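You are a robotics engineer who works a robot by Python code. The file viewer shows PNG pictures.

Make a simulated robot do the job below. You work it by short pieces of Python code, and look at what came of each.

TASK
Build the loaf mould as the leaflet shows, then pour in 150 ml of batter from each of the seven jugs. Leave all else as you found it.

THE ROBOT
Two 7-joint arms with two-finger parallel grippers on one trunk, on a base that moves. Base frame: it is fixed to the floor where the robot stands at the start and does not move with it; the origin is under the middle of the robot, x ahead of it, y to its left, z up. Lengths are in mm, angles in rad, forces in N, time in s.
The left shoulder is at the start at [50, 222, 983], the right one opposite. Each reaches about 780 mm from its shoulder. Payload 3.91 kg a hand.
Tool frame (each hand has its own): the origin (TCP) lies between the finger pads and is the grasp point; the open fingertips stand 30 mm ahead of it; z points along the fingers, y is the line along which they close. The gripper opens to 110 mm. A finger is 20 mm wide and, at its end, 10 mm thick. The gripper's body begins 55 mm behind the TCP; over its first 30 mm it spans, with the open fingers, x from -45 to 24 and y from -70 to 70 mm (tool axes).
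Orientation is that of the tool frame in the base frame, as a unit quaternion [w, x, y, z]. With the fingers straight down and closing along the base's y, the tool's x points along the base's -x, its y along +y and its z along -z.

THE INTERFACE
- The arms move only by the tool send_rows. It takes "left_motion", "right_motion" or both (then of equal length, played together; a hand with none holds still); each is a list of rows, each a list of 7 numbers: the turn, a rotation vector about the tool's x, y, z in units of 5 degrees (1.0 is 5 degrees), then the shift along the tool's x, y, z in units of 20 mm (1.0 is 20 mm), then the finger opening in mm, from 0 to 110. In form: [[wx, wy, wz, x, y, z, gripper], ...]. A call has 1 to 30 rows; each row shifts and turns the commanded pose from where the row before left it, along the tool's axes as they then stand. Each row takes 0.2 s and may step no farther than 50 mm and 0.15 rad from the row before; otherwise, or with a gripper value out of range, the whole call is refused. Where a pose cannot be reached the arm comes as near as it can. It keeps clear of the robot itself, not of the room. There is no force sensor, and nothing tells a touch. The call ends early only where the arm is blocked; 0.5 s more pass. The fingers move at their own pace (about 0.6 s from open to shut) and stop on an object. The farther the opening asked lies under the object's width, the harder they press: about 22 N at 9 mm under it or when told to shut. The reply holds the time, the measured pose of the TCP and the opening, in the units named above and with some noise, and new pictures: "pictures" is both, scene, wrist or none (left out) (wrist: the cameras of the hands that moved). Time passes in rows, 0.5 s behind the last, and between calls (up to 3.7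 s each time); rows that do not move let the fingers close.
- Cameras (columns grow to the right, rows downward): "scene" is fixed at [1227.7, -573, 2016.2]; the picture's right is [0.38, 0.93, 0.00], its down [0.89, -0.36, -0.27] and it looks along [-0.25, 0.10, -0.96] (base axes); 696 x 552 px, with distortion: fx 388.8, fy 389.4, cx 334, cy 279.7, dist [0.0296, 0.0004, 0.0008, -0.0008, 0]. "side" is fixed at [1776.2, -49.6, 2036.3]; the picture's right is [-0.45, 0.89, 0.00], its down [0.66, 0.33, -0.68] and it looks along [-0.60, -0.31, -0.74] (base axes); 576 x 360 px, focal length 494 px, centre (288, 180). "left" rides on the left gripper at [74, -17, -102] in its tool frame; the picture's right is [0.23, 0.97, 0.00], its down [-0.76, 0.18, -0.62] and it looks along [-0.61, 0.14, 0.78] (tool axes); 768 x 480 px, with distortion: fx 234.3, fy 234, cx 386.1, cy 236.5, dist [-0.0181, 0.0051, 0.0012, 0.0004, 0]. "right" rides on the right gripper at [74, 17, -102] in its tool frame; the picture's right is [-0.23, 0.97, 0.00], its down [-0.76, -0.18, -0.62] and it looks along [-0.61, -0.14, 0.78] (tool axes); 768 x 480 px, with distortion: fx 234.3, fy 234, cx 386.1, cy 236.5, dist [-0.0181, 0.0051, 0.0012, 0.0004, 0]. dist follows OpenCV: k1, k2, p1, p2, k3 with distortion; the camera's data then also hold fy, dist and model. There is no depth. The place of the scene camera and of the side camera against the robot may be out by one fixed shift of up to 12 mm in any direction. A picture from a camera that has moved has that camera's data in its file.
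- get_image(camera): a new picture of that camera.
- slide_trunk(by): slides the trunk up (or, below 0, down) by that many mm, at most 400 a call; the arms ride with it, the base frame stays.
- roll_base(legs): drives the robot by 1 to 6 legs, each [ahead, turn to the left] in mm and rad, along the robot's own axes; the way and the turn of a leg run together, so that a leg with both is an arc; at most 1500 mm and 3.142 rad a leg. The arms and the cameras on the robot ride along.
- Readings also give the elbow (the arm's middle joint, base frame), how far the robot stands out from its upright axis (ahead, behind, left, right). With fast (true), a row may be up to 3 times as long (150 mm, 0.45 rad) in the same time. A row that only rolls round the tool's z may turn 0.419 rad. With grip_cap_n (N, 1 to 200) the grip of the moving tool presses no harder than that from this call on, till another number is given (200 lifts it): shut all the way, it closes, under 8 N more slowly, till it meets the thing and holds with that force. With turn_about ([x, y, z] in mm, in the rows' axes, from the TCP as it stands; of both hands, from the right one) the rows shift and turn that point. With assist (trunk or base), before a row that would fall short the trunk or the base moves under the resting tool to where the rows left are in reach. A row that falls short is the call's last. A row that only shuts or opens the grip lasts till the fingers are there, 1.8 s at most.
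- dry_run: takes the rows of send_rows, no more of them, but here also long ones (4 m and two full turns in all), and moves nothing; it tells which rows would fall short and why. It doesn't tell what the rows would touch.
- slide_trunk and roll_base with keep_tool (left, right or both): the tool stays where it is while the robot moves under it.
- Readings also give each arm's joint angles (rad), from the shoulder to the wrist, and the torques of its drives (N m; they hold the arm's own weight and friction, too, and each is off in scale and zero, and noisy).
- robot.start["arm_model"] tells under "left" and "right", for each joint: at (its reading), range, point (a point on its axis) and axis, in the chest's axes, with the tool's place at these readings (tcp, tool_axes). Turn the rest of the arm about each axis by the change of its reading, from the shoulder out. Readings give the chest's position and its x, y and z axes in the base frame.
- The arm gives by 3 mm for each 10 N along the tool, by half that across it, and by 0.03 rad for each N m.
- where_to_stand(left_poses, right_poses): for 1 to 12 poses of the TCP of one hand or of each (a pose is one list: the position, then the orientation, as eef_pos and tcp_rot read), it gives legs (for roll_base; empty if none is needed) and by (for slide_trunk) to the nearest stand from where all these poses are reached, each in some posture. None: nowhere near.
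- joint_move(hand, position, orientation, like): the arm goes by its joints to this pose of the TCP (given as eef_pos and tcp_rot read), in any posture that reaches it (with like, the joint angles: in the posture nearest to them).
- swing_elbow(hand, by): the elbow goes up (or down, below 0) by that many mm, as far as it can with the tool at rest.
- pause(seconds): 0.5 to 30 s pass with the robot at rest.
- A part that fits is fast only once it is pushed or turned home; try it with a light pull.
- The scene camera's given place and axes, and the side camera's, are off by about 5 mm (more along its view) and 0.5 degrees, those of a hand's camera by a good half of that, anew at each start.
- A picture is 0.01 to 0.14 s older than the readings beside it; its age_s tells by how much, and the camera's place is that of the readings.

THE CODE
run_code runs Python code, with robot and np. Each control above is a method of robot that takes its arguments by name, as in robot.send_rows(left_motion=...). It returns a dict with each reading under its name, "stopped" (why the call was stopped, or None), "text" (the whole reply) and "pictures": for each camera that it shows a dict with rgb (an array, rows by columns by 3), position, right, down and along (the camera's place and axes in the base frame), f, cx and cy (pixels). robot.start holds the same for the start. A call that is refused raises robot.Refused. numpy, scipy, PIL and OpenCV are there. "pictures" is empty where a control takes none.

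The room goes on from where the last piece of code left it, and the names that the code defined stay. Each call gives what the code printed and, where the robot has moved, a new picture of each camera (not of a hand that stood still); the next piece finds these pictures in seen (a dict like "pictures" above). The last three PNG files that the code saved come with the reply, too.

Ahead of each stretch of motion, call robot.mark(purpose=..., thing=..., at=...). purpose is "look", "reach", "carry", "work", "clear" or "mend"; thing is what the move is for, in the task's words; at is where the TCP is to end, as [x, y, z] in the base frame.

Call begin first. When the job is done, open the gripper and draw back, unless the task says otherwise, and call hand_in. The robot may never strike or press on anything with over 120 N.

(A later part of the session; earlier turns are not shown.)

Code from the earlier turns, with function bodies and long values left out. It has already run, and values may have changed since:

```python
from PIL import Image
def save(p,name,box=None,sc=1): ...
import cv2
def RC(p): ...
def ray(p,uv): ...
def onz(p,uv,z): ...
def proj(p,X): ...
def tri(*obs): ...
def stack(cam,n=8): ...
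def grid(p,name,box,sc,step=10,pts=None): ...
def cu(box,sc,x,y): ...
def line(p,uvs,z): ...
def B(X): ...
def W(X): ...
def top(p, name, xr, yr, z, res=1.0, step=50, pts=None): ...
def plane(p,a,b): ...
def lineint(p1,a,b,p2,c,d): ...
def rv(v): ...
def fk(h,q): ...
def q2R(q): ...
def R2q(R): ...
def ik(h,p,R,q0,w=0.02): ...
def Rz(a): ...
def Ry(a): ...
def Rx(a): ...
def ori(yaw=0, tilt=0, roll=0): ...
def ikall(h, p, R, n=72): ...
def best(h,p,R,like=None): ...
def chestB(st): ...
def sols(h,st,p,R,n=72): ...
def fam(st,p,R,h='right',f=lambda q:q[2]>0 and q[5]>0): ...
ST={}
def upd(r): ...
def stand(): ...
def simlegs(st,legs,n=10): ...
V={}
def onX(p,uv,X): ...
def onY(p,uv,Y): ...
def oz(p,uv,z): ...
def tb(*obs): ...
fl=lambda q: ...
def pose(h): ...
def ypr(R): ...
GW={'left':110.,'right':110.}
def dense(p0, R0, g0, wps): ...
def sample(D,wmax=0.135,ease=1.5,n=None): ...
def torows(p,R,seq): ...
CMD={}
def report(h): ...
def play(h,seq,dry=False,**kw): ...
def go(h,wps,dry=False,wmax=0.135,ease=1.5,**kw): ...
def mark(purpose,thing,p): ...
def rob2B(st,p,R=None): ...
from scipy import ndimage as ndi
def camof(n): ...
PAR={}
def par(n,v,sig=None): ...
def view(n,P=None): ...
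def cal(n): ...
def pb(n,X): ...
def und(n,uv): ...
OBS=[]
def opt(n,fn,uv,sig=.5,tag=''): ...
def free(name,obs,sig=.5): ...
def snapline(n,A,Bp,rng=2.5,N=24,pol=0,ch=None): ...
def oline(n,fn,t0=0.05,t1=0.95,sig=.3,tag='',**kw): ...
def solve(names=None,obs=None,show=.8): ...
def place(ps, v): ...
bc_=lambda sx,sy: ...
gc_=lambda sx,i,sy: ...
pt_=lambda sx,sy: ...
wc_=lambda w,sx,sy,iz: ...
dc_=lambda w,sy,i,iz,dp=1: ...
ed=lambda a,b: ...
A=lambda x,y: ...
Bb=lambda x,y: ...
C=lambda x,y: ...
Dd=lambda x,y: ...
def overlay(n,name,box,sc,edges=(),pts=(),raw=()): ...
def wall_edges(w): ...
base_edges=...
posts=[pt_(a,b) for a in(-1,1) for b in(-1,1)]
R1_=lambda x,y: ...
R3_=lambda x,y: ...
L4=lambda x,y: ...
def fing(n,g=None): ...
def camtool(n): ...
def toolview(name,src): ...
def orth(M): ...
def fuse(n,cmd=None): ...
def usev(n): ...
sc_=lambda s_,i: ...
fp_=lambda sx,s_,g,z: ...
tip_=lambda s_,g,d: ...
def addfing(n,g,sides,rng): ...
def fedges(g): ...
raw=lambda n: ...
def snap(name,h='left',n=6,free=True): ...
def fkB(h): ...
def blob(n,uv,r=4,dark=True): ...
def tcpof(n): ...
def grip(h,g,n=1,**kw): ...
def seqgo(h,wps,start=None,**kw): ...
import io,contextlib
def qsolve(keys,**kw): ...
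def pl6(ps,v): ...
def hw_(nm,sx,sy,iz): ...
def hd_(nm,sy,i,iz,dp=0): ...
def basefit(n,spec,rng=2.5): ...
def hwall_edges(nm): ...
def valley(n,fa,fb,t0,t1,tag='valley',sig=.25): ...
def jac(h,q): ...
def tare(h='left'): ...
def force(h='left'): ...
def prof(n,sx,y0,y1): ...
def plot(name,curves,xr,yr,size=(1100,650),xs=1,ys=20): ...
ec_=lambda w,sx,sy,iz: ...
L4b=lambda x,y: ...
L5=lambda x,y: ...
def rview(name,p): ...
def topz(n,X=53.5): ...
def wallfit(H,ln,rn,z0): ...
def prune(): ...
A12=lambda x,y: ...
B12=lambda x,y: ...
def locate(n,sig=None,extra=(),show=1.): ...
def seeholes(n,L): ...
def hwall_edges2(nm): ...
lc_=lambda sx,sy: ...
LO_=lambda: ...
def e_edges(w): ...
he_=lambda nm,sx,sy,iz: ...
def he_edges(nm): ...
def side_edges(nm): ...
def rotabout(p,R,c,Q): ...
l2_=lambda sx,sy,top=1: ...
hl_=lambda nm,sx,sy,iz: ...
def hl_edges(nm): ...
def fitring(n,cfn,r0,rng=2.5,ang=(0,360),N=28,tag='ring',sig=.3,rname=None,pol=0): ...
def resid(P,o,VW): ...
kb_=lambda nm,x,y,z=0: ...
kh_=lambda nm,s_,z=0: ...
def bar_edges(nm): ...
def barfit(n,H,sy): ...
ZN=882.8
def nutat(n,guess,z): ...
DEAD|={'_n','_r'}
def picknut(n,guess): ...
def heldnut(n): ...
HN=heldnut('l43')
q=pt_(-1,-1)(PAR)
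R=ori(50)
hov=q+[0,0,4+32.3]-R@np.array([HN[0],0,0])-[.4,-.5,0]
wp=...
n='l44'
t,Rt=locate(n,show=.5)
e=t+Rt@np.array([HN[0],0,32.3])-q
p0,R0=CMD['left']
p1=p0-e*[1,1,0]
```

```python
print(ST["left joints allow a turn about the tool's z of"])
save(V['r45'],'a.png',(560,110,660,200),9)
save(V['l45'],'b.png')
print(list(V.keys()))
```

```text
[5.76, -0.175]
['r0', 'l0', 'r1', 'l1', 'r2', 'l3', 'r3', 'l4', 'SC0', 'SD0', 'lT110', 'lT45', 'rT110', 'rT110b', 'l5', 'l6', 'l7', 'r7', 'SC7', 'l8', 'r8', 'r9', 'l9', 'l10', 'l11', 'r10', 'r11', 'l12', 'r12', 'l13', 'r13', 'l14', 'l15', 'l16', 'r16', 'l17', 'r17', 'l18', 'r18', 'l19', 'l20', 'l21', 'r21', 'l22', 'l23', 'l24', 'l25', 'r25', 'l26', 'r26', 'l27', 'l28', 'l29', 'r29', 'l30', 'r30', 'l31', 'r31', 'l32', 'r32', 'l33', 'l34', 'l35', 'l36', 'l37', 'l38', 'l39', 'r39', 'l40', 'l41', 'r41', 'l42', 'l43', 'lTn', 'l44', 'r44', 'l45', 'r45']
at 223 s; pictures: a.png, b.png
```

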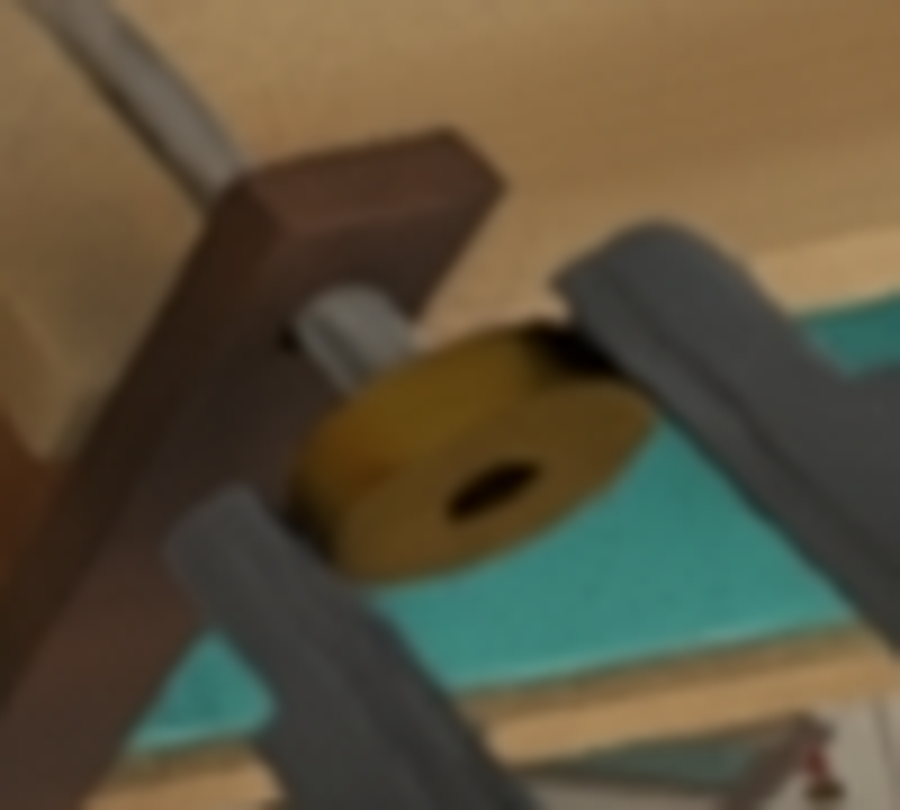

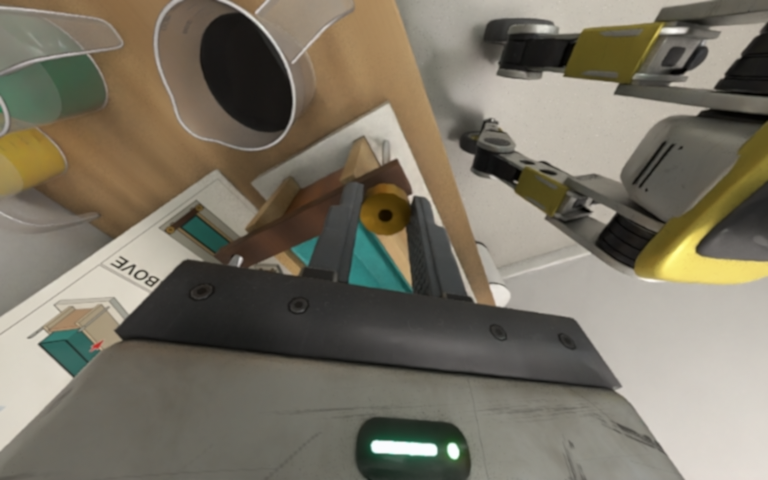

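```python
ims=[Image.fromarray(V[n]['rgb']).resize((512,320)) for n in ['l3','r3','l4','l5','l6','l7','r7','l8','r8']]
M=Image.new('RGB',(1536,960))
for i,im in enumerate(ims): M.paste(im,((i%3)*512,(i//3)*320))
M.save('a.png')
```

```text
at 223 s; pictures: a.png
```

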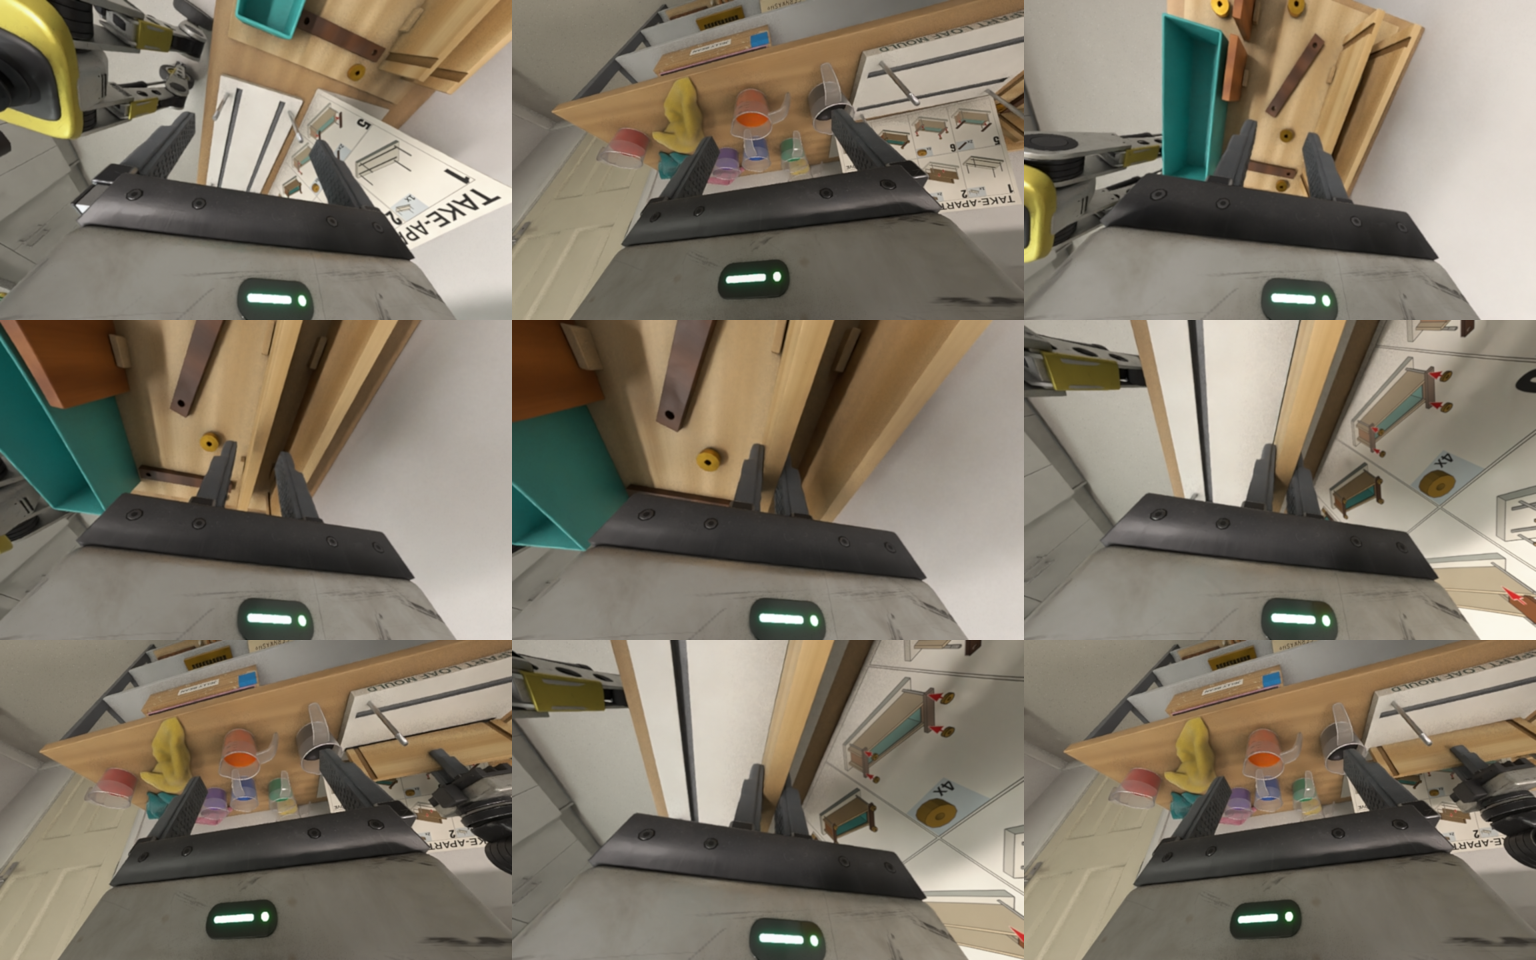

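```python
im=Image.fromarray(V['l7']['rgb']).crop((440,0,740,320)).rotate(90,expand=True);im=im.resize((im.width*4,im.height*4),Image.LANCZOS);im.save('a.png')
snap('r46','right',6,free=False);save(V['r46'],'b.png',(560,110,660,200),9)
```

```text
at 223 s; pictures: a.png, b.png
```

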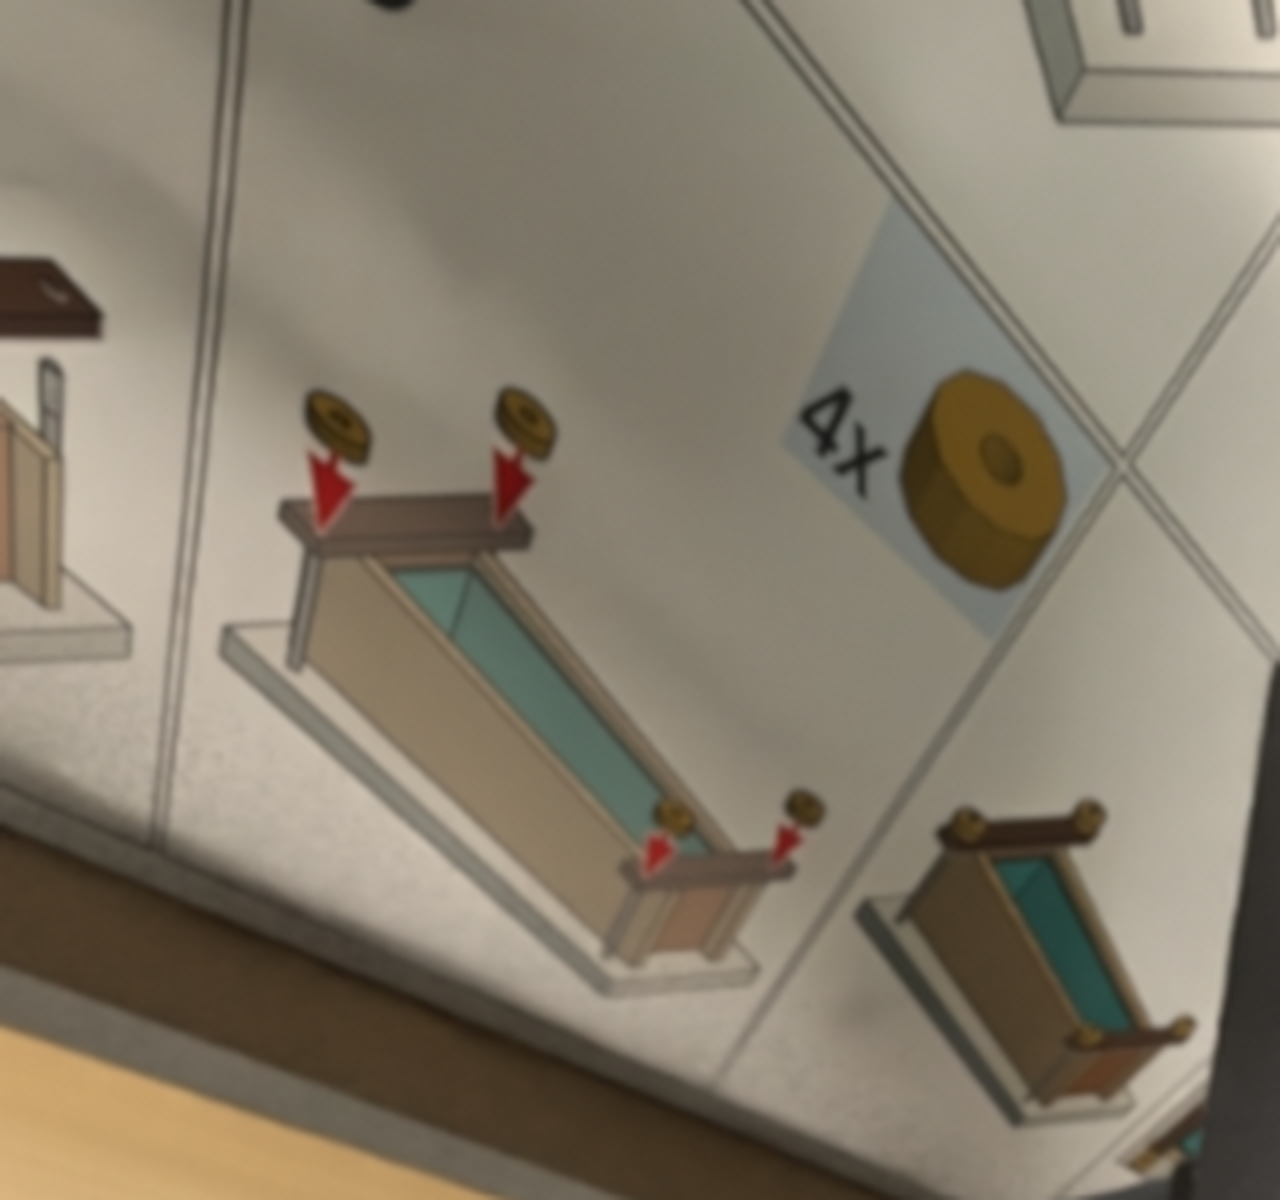

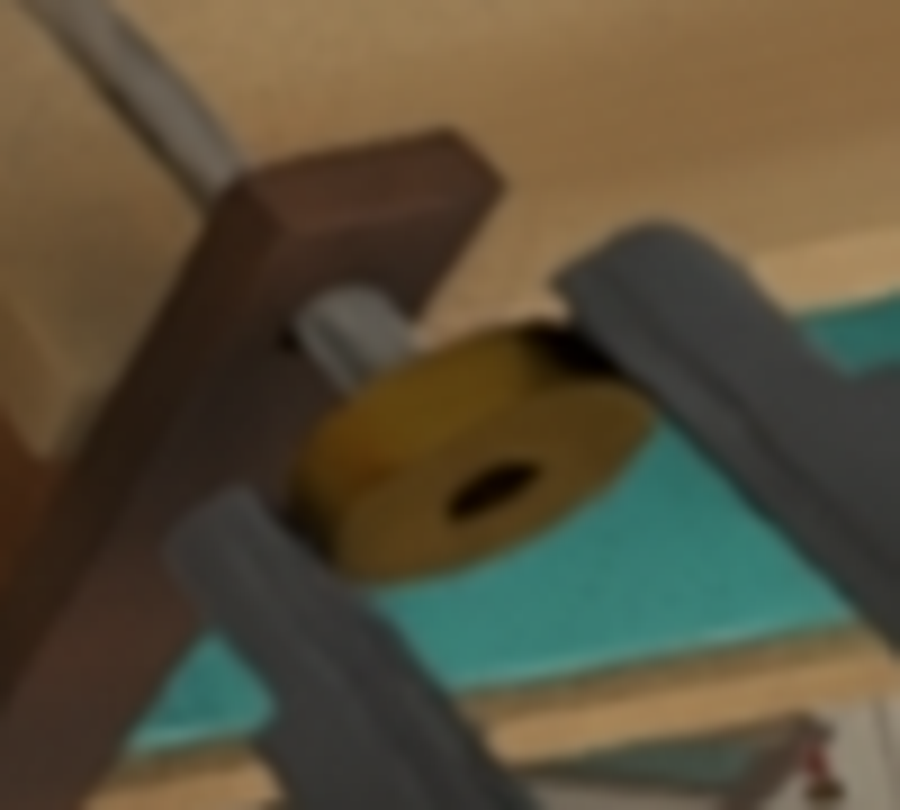

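```python
p0,R0=CMD['left']
mark('work','nut',[p0[0],p0[1],1021.3])
print('before');force()
r=play('left',[(p0+[0,0,-1.5],R0,0),(p0+[0,0,-3],R0,0)]);force()
snap('r47','right',6,free=False);save(V['r47'],'b.png',(560,110,660,200),9)
```

```text
before
   hand pushes with N [ 1.4 -4.2  0. ] Nm [ 0.75  0.23 -0.03]
left pos [ -72.3 -142.4 1034.4] ypr [50.05  0.21  0.14] grip 29.0 q [1.52, 0.18, -1.45, 1.61, 1.53, -1.68, 2.83] trq [17.49, -0.15, 7.08, 1.03, -0.09, 0.06, -0.08]
   err [ 0.17 -0.37  1.17] roterr [-0.07  0.25  0.05] chest [-411.    81.4 1203.7]
   hand pushes with N [ 1.2 -2.7  0. ] Nm [ 0.49  0.09 -0.05]
at 224 s; pictures: scene, left, side, b.png
```

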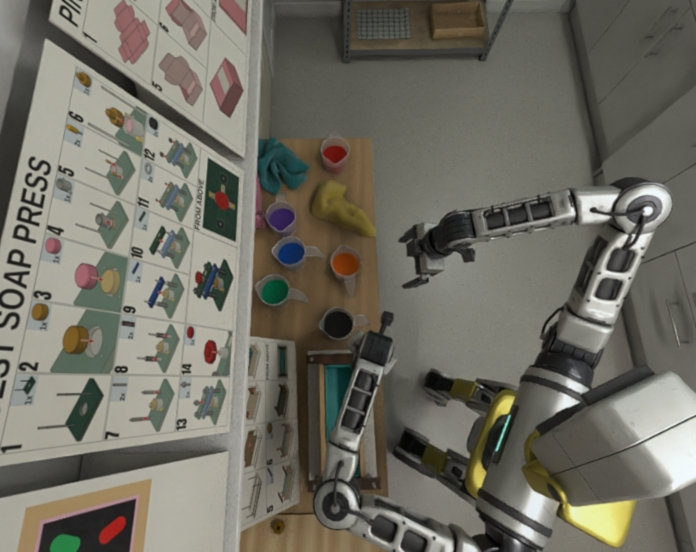

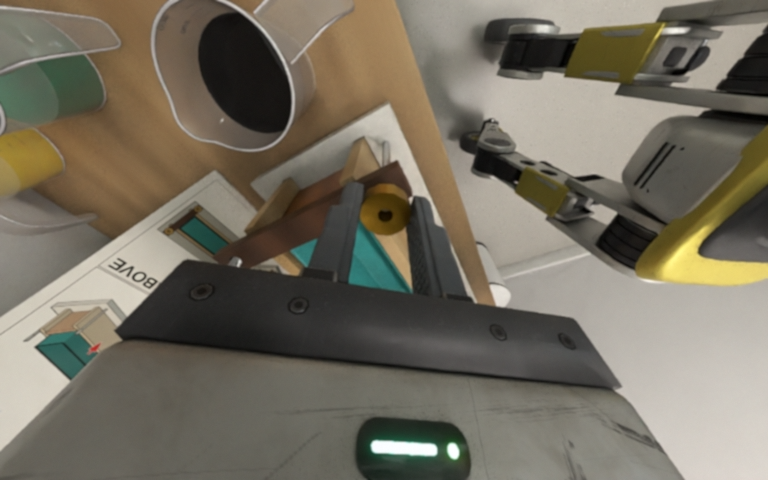

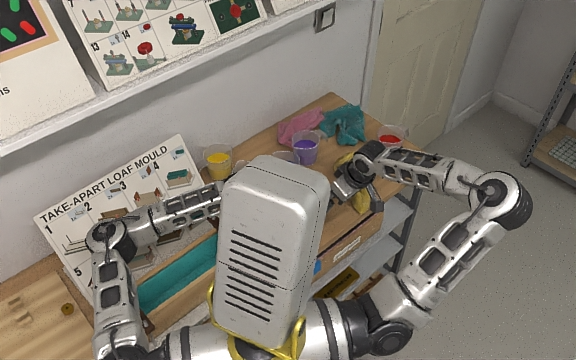

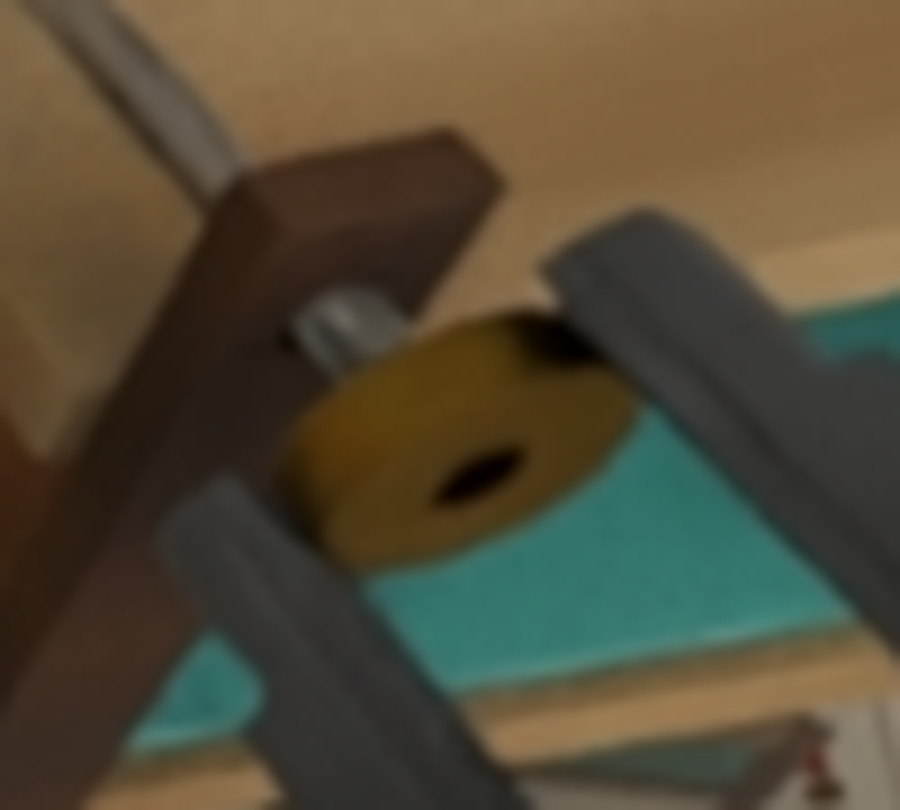

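```python
for z in (1028.5,1024.5,1021.0):
    p0,R0=CMD['left'];t=np.r_[p0[:2],z]
    r=play('left',[((p0+t)/2,R0,0),(t,R0,0)]);F,M_=force()
    if F[2]<-7 or pose('left')[0][2]-z>3: break
snap('r48','right',6,free=False);save(V['r48'],'b.png',(540,100,660,200),8)
snap('l48','left',6,free=False);save(V['l48'],'a.png',(320,150,460,270),7)
```

```text
left pos [ -70.5 -142.2 1028.8] ypr [50.05  0.21  0.14] grip 29.0 q [1.52, 0.18, -1.46, 1.61, 1.52, -1.68, 2.82] trq [16.96, -0.16, 6.99, 1.11, -0.04, 0.11, -0.05]
   err [ 1.9  -0.15  0.3 ] roterr [-0.07  0.25  0.05] chest [-411.    81.4 1203.7]
   hand pushes with N [ 0.9 -2.2 -0.9] Nm [ 0.36  0.11 -0.02]
left pos [ -71.7 -141.7 1025.4] ypr [49.95  0.26 -0.02] grip 29.0 q [1.54, 0.18, -1.49, 1.62, 1.54, -1.64, 2.83] trq [17.45, -0.57, 7.19, 0.5, 0.03, -0.02, -0.09]
   err [0.74 0.38 0.9 ] roterr [-0.21  0.15 -0.05] chest [-411.2   81.7 1202.6]
   hand pushes with N [ 1.9 -6.4  0.6] Nm [ 1.31  0.31 -0.07]
left pos [ -71.7 -141.6 1025.3] ypr [50.05  0.2  -0.12] grip 29.0 q [1.54, 0.18, -1.49, 1.62, 1.54, -1.64, 2.83] trq [12.91, -0.54, 4.03, 0.55, -0.28, 0.23, -0.04]
   err [0.71 0.48 4.3 ] roterr [-0.23  0.04  0.05] chest [-411.7   82.1 1202.7]
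   hand pushes with N [  1.4  -5.8 -11.7] Nm [ 0.82  0.07 -0.01]
l48 read-cmd [0.71 0.48 4.3 ] cam-cmd [ 2.39 -0.35  6.39] rot [-0.21  0.08  0.04]
at 226 s; pictures: scene, left, side, b.png, a.png
```

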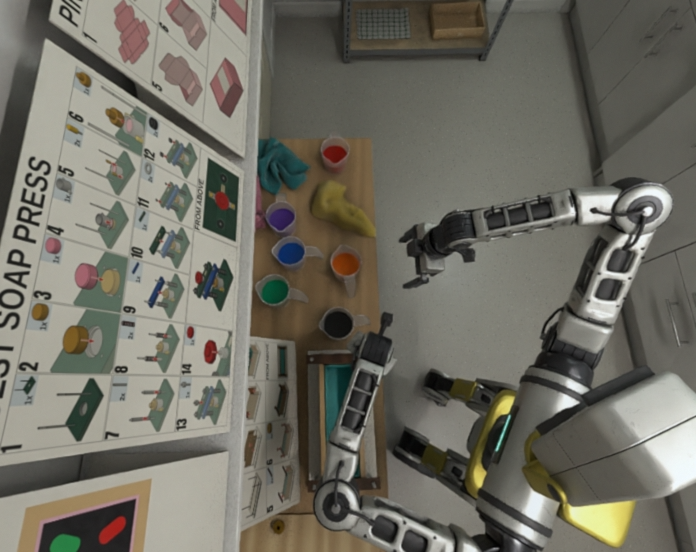

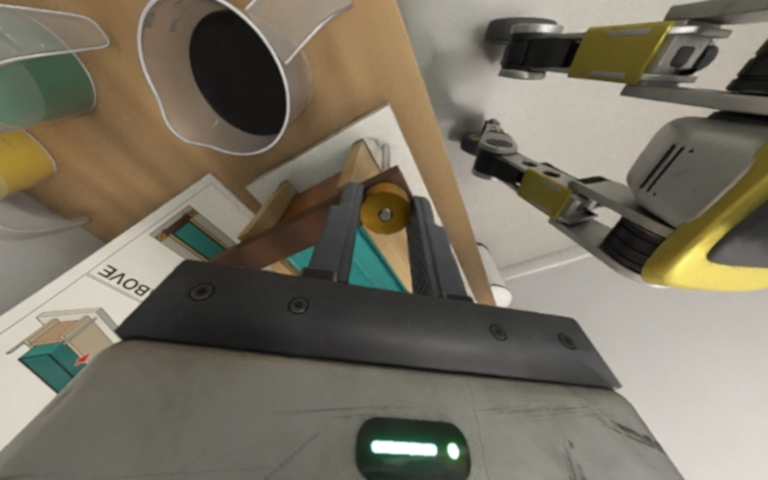

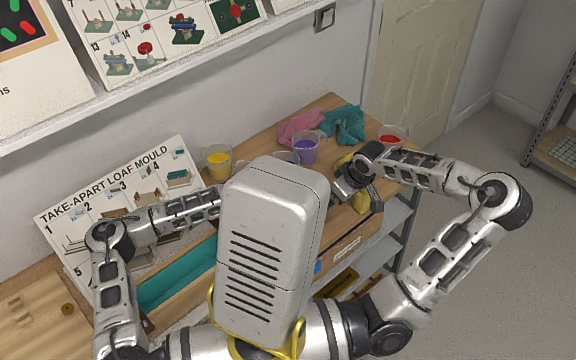

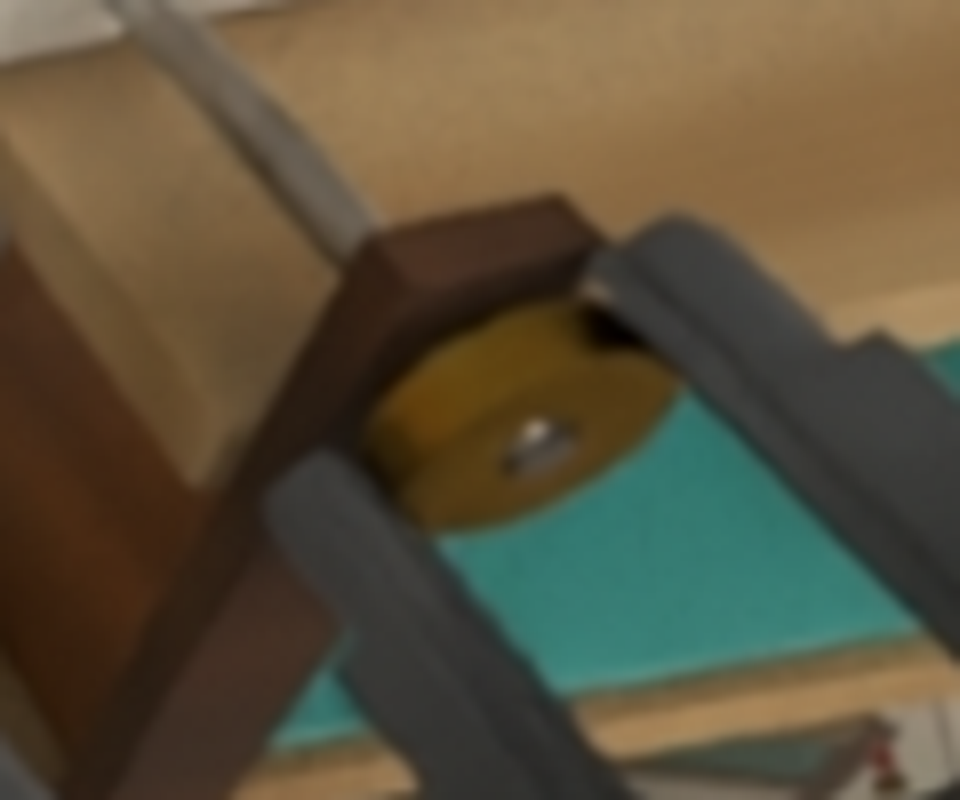

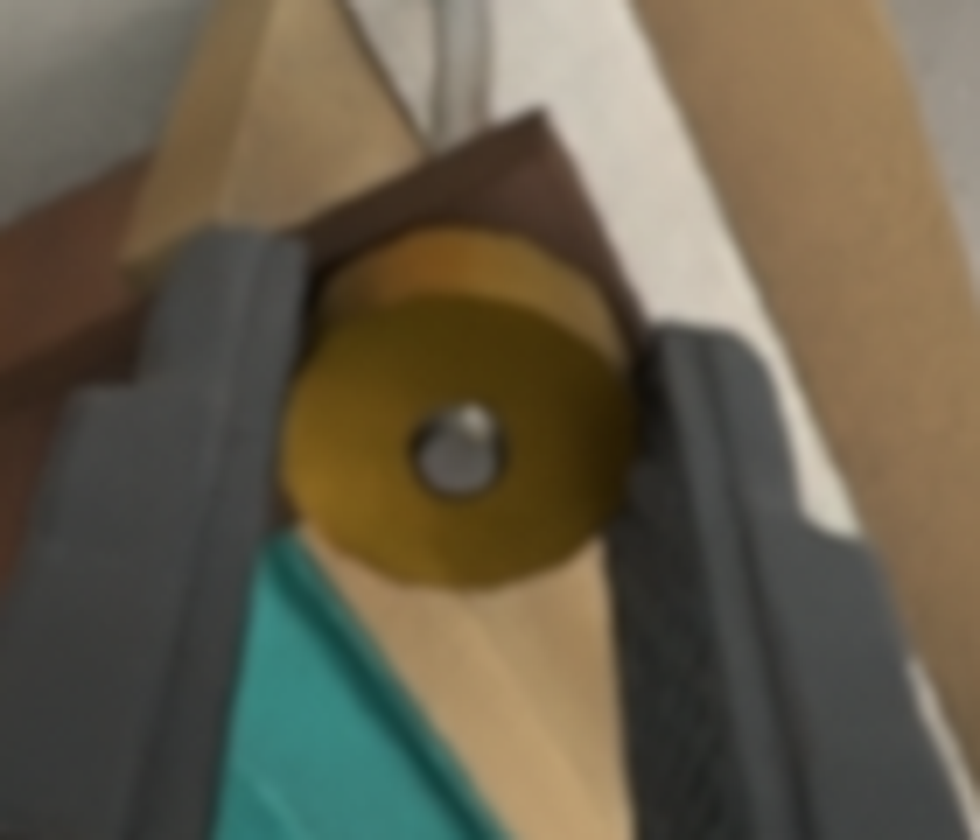

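```python
def roll(h,deg,step=22,g=None,ease=True,**kw):
    p,R=CMD[h];g=GW[h] if g is None else g
    n=int(np.ceil(abs(deg)/step+(0.8 if ease else 0)));w=np.ones(n)
    if ease and n>2: w[0]=w[-1]=.6
    a=np.cumsum(w)/w.sum()*deg
    return play(h,[(p,R@Rz(x),g) for x in a],**kw)
mark('work','nut',[-71.6,-142.5,1021.3])
r=roll('left',90,step=18);force()
snap('r49','right',6,free=False);save(V['r49'],'b.png',(540,100,660,200),8)
snap('l49','left',6,free=False);save(V['l49'],'a.png',(320,150,460,270),7)
```

```text
left pos [ -71.7 -141.7 1024.9] ypr [-39.88  -0.02  -0.36] grip 29.0 q [1.53, 0.18, -1.49, 1.62, 1.53, -1.64, 1.26] trq [14.82, -0.18, 4.54, 1.04, 0.04, 0.14, -0.14]
   err [0.74 0.38 3.9 ] roterr [-0.29  0.21  0.12] chest [-410.2   81.8 1206.7]
   hand pushes with N [ 1.  -2.6 -8. ] Nm [ 0.46  0.18 -0.11]
l49 read-cmd [0.74 0.38 3.9 ] cam-cmd [ 0.32 -0.69  4.45] rot [-0.25  0.18  0.09]
at 228 s; pictures: scene, left, side, b.png, a.png
```

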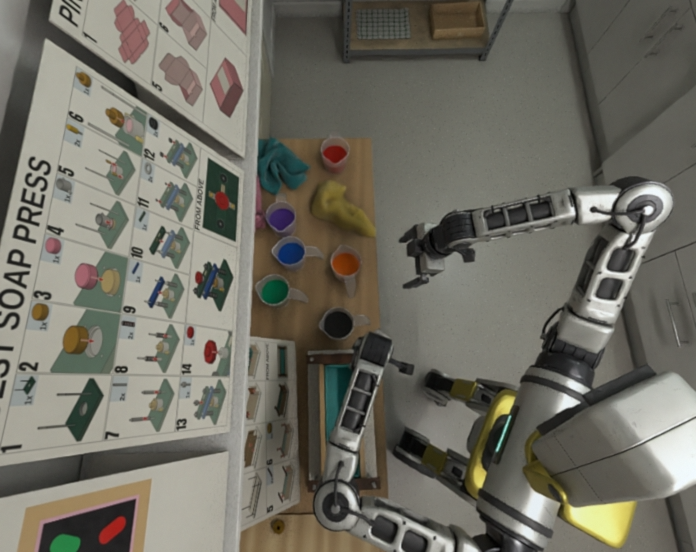

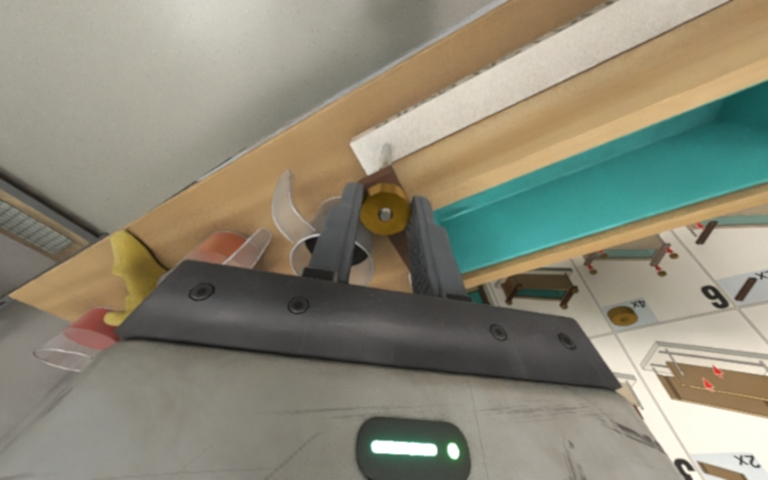

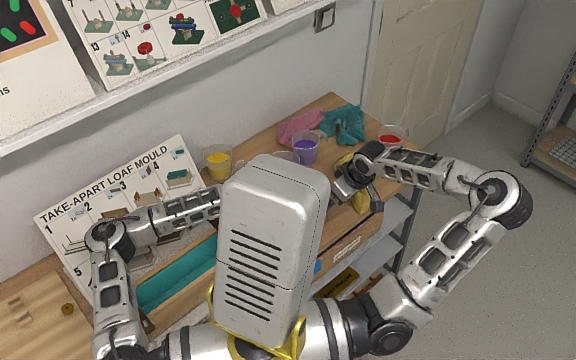

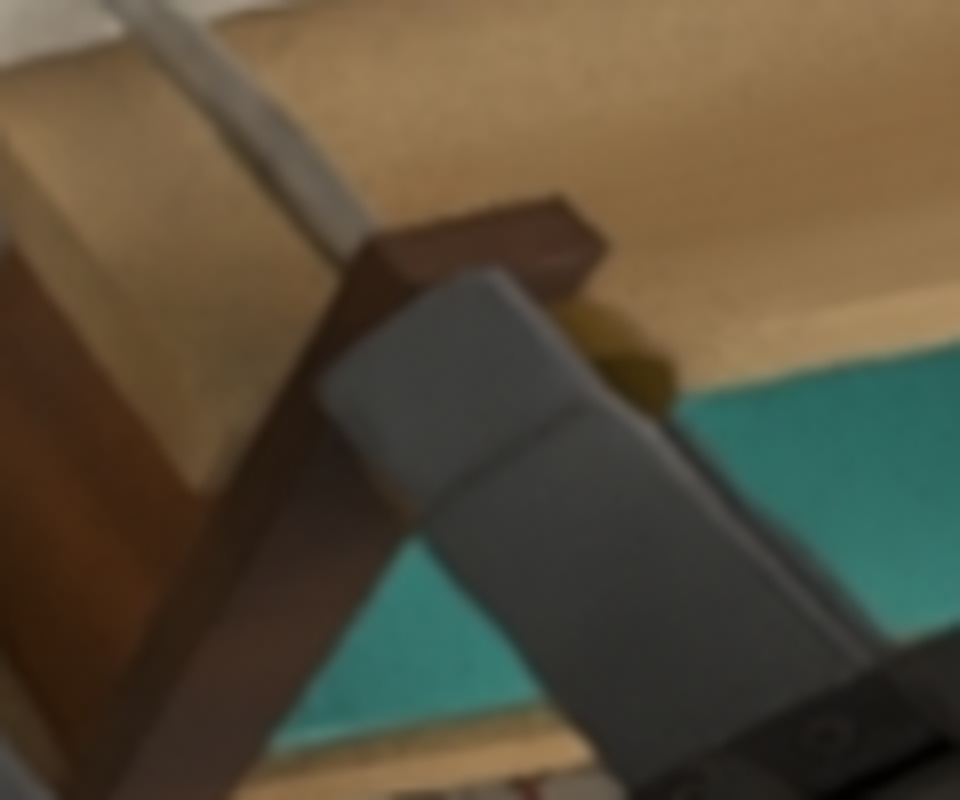

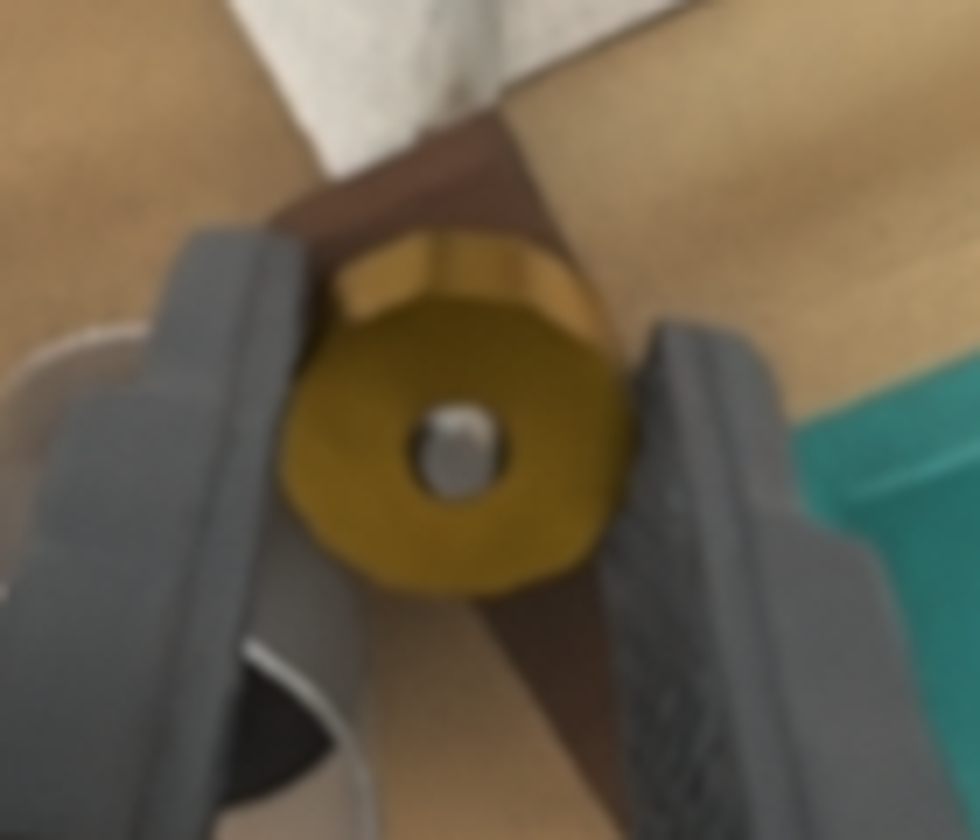

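```python
print(ST["left joints allow a turn about the tool's z of"])
r=roll('left',90,step=22);force()
if ST['left_joint torques'][6]>-0.3:
    r=roll('left',90,step=22);force()
snap('r50','right',6,free=False);save(V['r50'],'b.png',(540,100,660,200),8)
snap('l50','left',6,free=False);save(V['l50'],'a.png',(320,150,460,270),7)
```

```text
[4.189, -1.745]
left pos [ -72.6 -141.2 1025.4] ypr [-129.79   -0.3     0.17] grip 29.0 q [1.54, 0.18, -1.5, 1.62, 1.54, -1.63, -0.31] trq [14.42, -0.54, 4.93, 0.73, -0.06, 0.08, -0.08]
   err [-0.16  0.79  4.4 ] roterr [-0.34  0.06  0.21] chest [-410.2   81.9 1206.3]
   hand pushes with N [ 1.2 -5.1 -7.7] Nm [ 0.91  0.15 -0.05]
left pos [ -72.6 -141.2 1025.1] ypr [140.26  -0.17   0.19] grip 29.0 q [1.54, 0.18, -1.51, 1.61, 1.55, -1.63, -1.88] trq [14.42, -0.44, 5.47, 0.75, -0.2, 0.11, -0.08]
   err [-0.16  0.79  4.1 ] roterr [-0.04  0.25  0.26] chest [-410.3   82.  1205.2]
   hand pushes with N [ 1.4 -4.7 -6.9] Nm [ 0.75  0.1  -0.05]
l50 read-cmd [-0.16  0.79  4.1 ] cam-cmd [ 0.47 -1.39  4.77] rot [0.06 0.28 0.23]
at 230 s; pictures: scene, left, side, b.png, a.png
```

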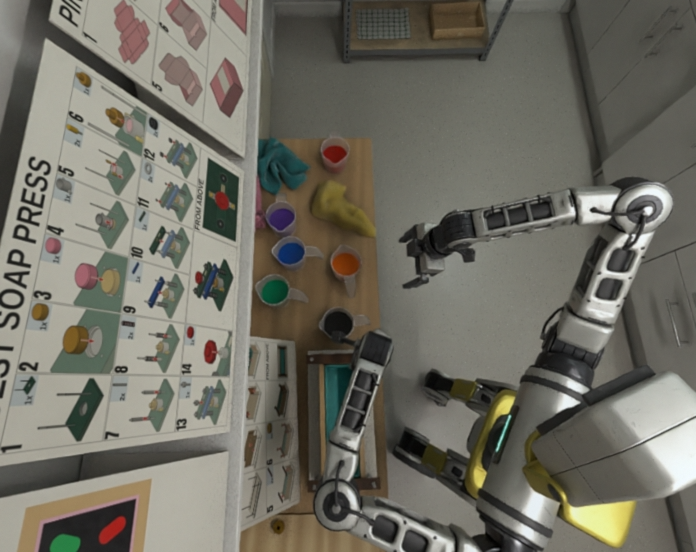

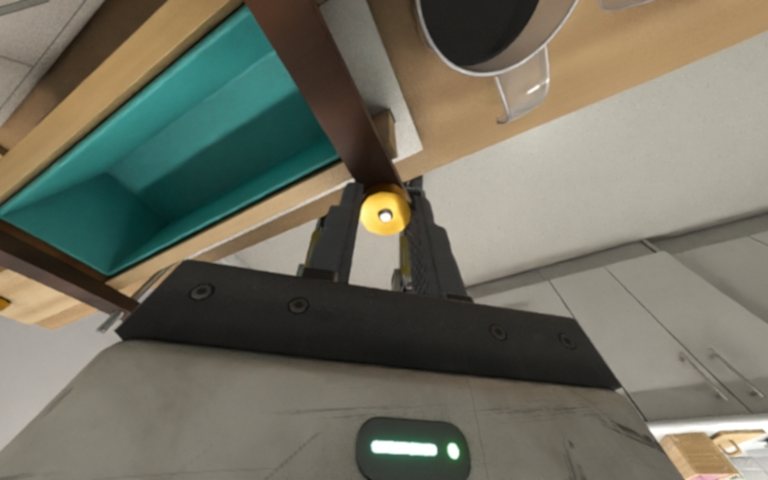

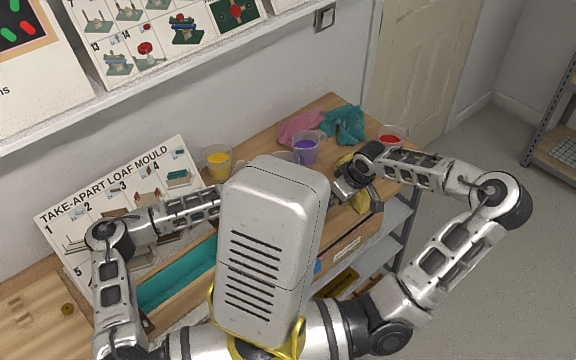

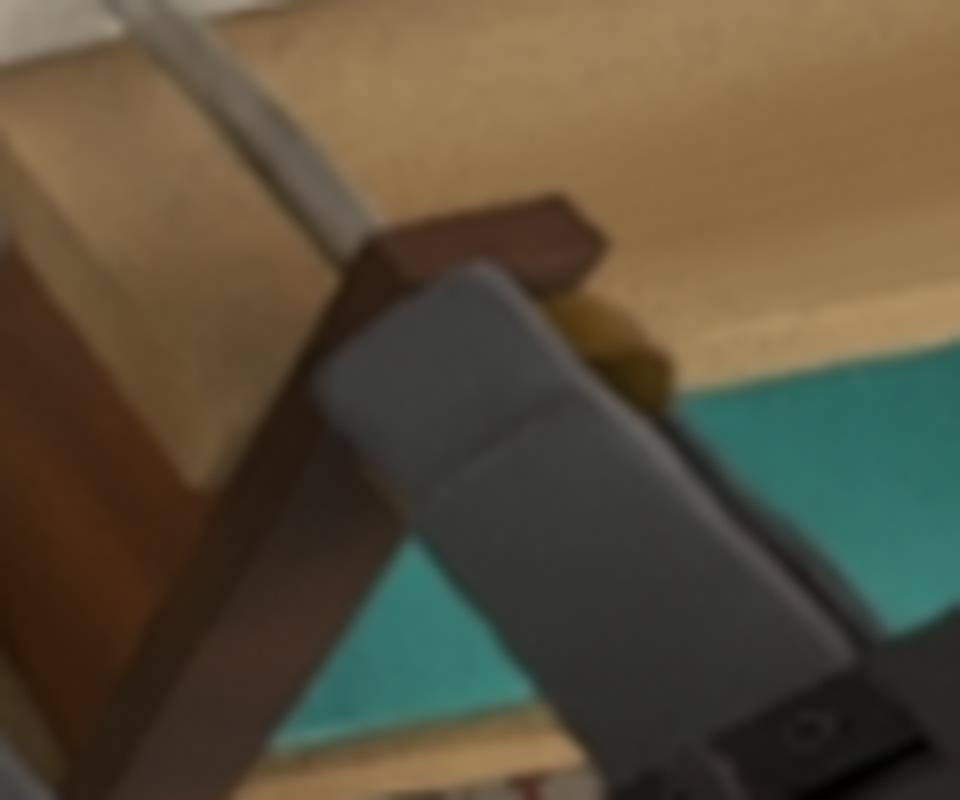

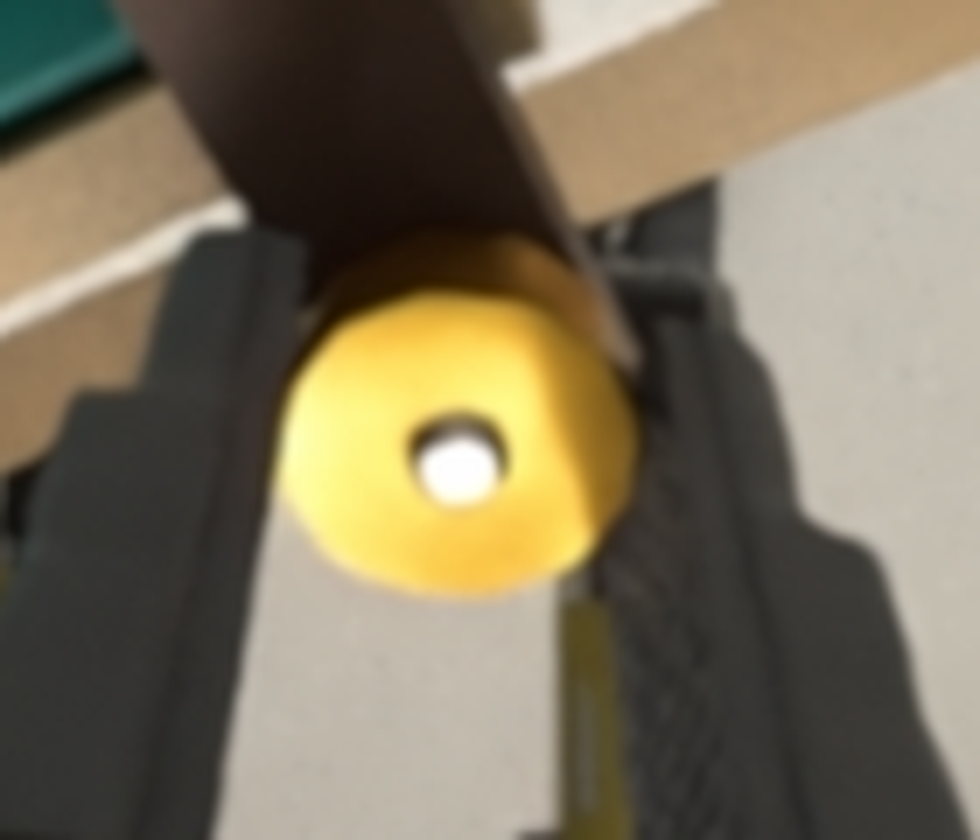

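```python
def shift2(a,b,box,mask=None):
    A=cv2.cvtColor(V[a]['rgb'],cv2.COLOR_RGB2GRAY).astype('f4');Bq=cv2.cvtColor(V[b]['rgb'],cv2.COLOR_RGB2GRAY).astype('f4')
    ys,xs=np.mgrid[box[1]:box[3],box[0]:box[2]];T=A[ys,xs];T=(T-T.mean())/T.std();best=None
    from scipy.optimize import minimize
    def f(d):
        U=ndi.map_coordinates(Bq,[ys+d[1],xs+d[0]],order=3);U=(U-U.mean())/U.std();return ((U-T)**2).mean()
    r=minimize(f,[0.01,0.01],method='Nelder-Mead',options=dict(initial_simplex=[[0,0],[-1,0],[0,-1]]));return r.x.round(2),round(r.fun,3)
print('finger 49->50',shift2('r49','r50',(592,150,612,168)),'nut',shift2('r49','r50',(612,138,626,150)))
print('46->47 finger',shift2('r46','r47',(630,132,650,150)))
print('px per mm down',pb('r49',[-71.6,-142.5,1006])-pb('r49',[-71.6,-142.5,1007]))
def circ(c,r,z,n=24):
    t=np.linspace(0,2*np.pi,n+1);P=np.c_[c[0]+r*np.cos(t),c[1]+r*np.sin(t),np.full(n+1,z)];return [(P[i],P[i+1]) for i in range(n)]
overlay('r48','a.png',(570,115,640,180),14,edges=circ((-71.6,-142.5),14.7,1007.7)+circ((-71.6,-142.5),14.7,993.2)+list(bar_edges('KF')))
toolview('lTn','l48');o,R=view('lTn')
for uv in [cu((320,150),7,460,450),cu((320,150),7,460,295),cu((320,150),7,460,226),cu((320,150),7,460,592)]:
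    d=R@np.r_[und('l48',uv)[0],1];print(uv,'z=17.6:',(o+d*(17.6-o[2])/d[2]).round(1),'x=14.2:',(o+d*(14.2-o[0])/d[0]).round(1))
```

```text
finger 49->50 (array([-1.49, -2.52]), np.float64(0.413)) nut (array([-0.62, -0.42]), np.float64(0.013))
46->47 finger (array([-1.32, -0.93]), np.float64(0.013))
px per mm down [[-0.54 -0.63]]
(385.2142857142857, 213.78571428571428) z=17.6: [ 0.3  0.  17.6] x=14.2: [14.2 -3.  -4.5]
(385.2142857142857, 191.64285714285714) z=17.6: [14.  -3.1 17.6] x=14.2: [14.2 -3.2 17.3]
(385.2142857142857, 181.78571428571428) z=17.6: [19.6 -4.4 17.6] x=14.2: [14.2 -3.3 29.4]
(385.2142857142857, 234.07142857142856) z=17.6: [-14.1   3.3  17.6] x=14.2: [ 14.2  -2.9 -19.8]
at 230 s; pictures: a.png
```

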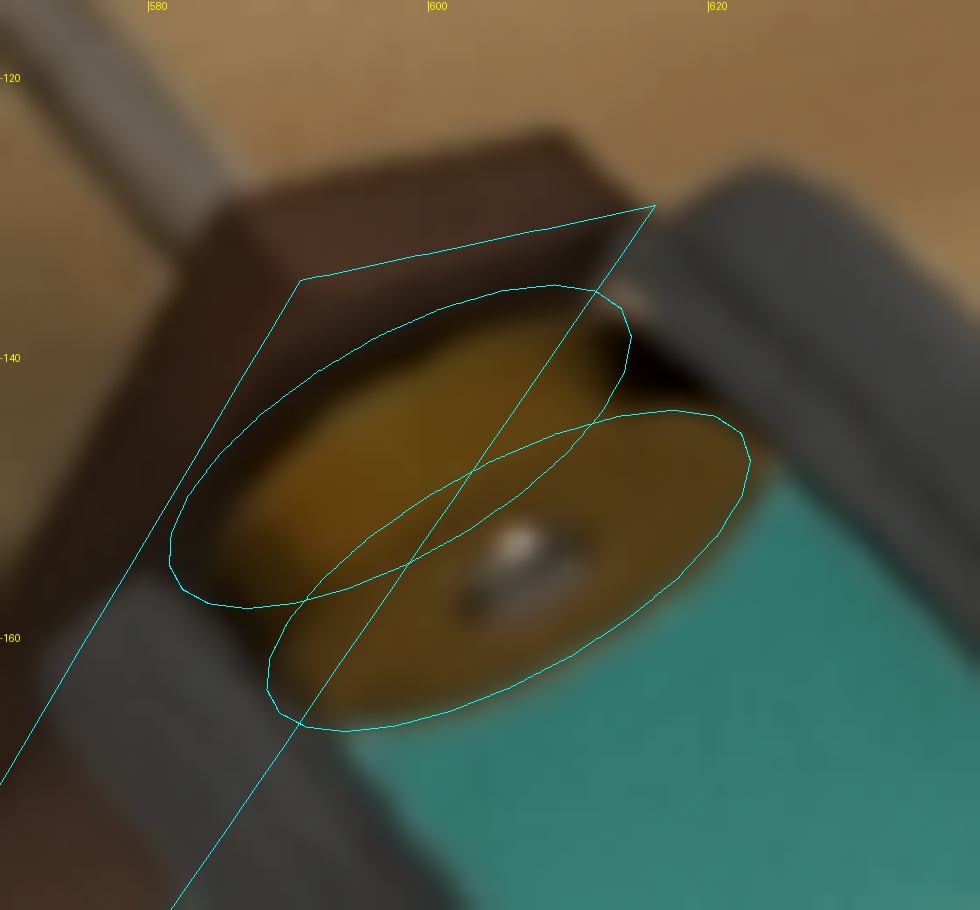

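```python
print(ST["left joints allow a turn about the tool's z of"])
def rseq(p,R,deg,g,step=23,ease=True):
    n=int(np.ceil(abs(deg)/step+(0.8 if ease else 0)));w=np.ones(n)
    if ease and n>2: w[0]=w[-1]=.6
    a=np.cumsum(w)/w.sum()*deg
    return [(p,R@Rz(x),g) for x in a]
p,R=CMD['left'];mark('work','nut',[-71.6,-142.5,1024])
s=rseq(p,R,55,0);R=s[-1][1]
r=play('left',s);force()
TURN=325
p2=np.r_[p[:2],1023.5]
s=[(p2,R,42)]+rseq(p2,R,-325,42)
r=play('left',s);tare()
snap('r51','right',6,free=False);save(V['r51'],'b.png',(540,100,660,200),8)
snap('l51','left',6,free=True);save(V['l51'],'a.png',(320,150,460,270),7)
print(shift2('r48','r51',(596,152,622,166)))
```

```text
[1.047, -4.887]
left pos [ -72.5 -141.1 1024.9] ypr [85.28  0.25  0.06] grip 29.0 q [1.56, 0.18, -1.52, 1.62, 1.57, -1.62, -2.84] trq [13.7, -0.63, 5.46, 0.31, -0.08, 0.18, -0.15]
   err [-0.1   0.92  3.9 ] roterr [-0.24  0.08  0.28] chest [-411.2   82.1 1200.6]
   hand pushes with N [ 2.4 -7.4 -7.7] Nm [ 1.22  0.46 -0.13]
left pos [ -71.4 -142.9 1023.9] ypr [49.79  0.12  0.2 ] grip 41.9 q [1.52, 0.18, -1.48, 1.61, 1.53, -1.65, 2.82] trq [16.94, -0.33, 6.82, 0.54, -0.06, 0.02, -0.01]
   err [ 1.01 -0.91  0.4 ] roterr [ 0.04  0.23 -0.21] chest [-410.1   81.7 1204. ]
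l51 read-cmd [ 1.01 -0.91  0.4 ] cam-cmd [ 1.5  -0.01  1.66] rot [ 0.11  0.25 -0.08]
(array([ 0.74, -0.05]), np.float64(0.222))
at 235 s; pictures: scene, left, side, b.png, a.png
```

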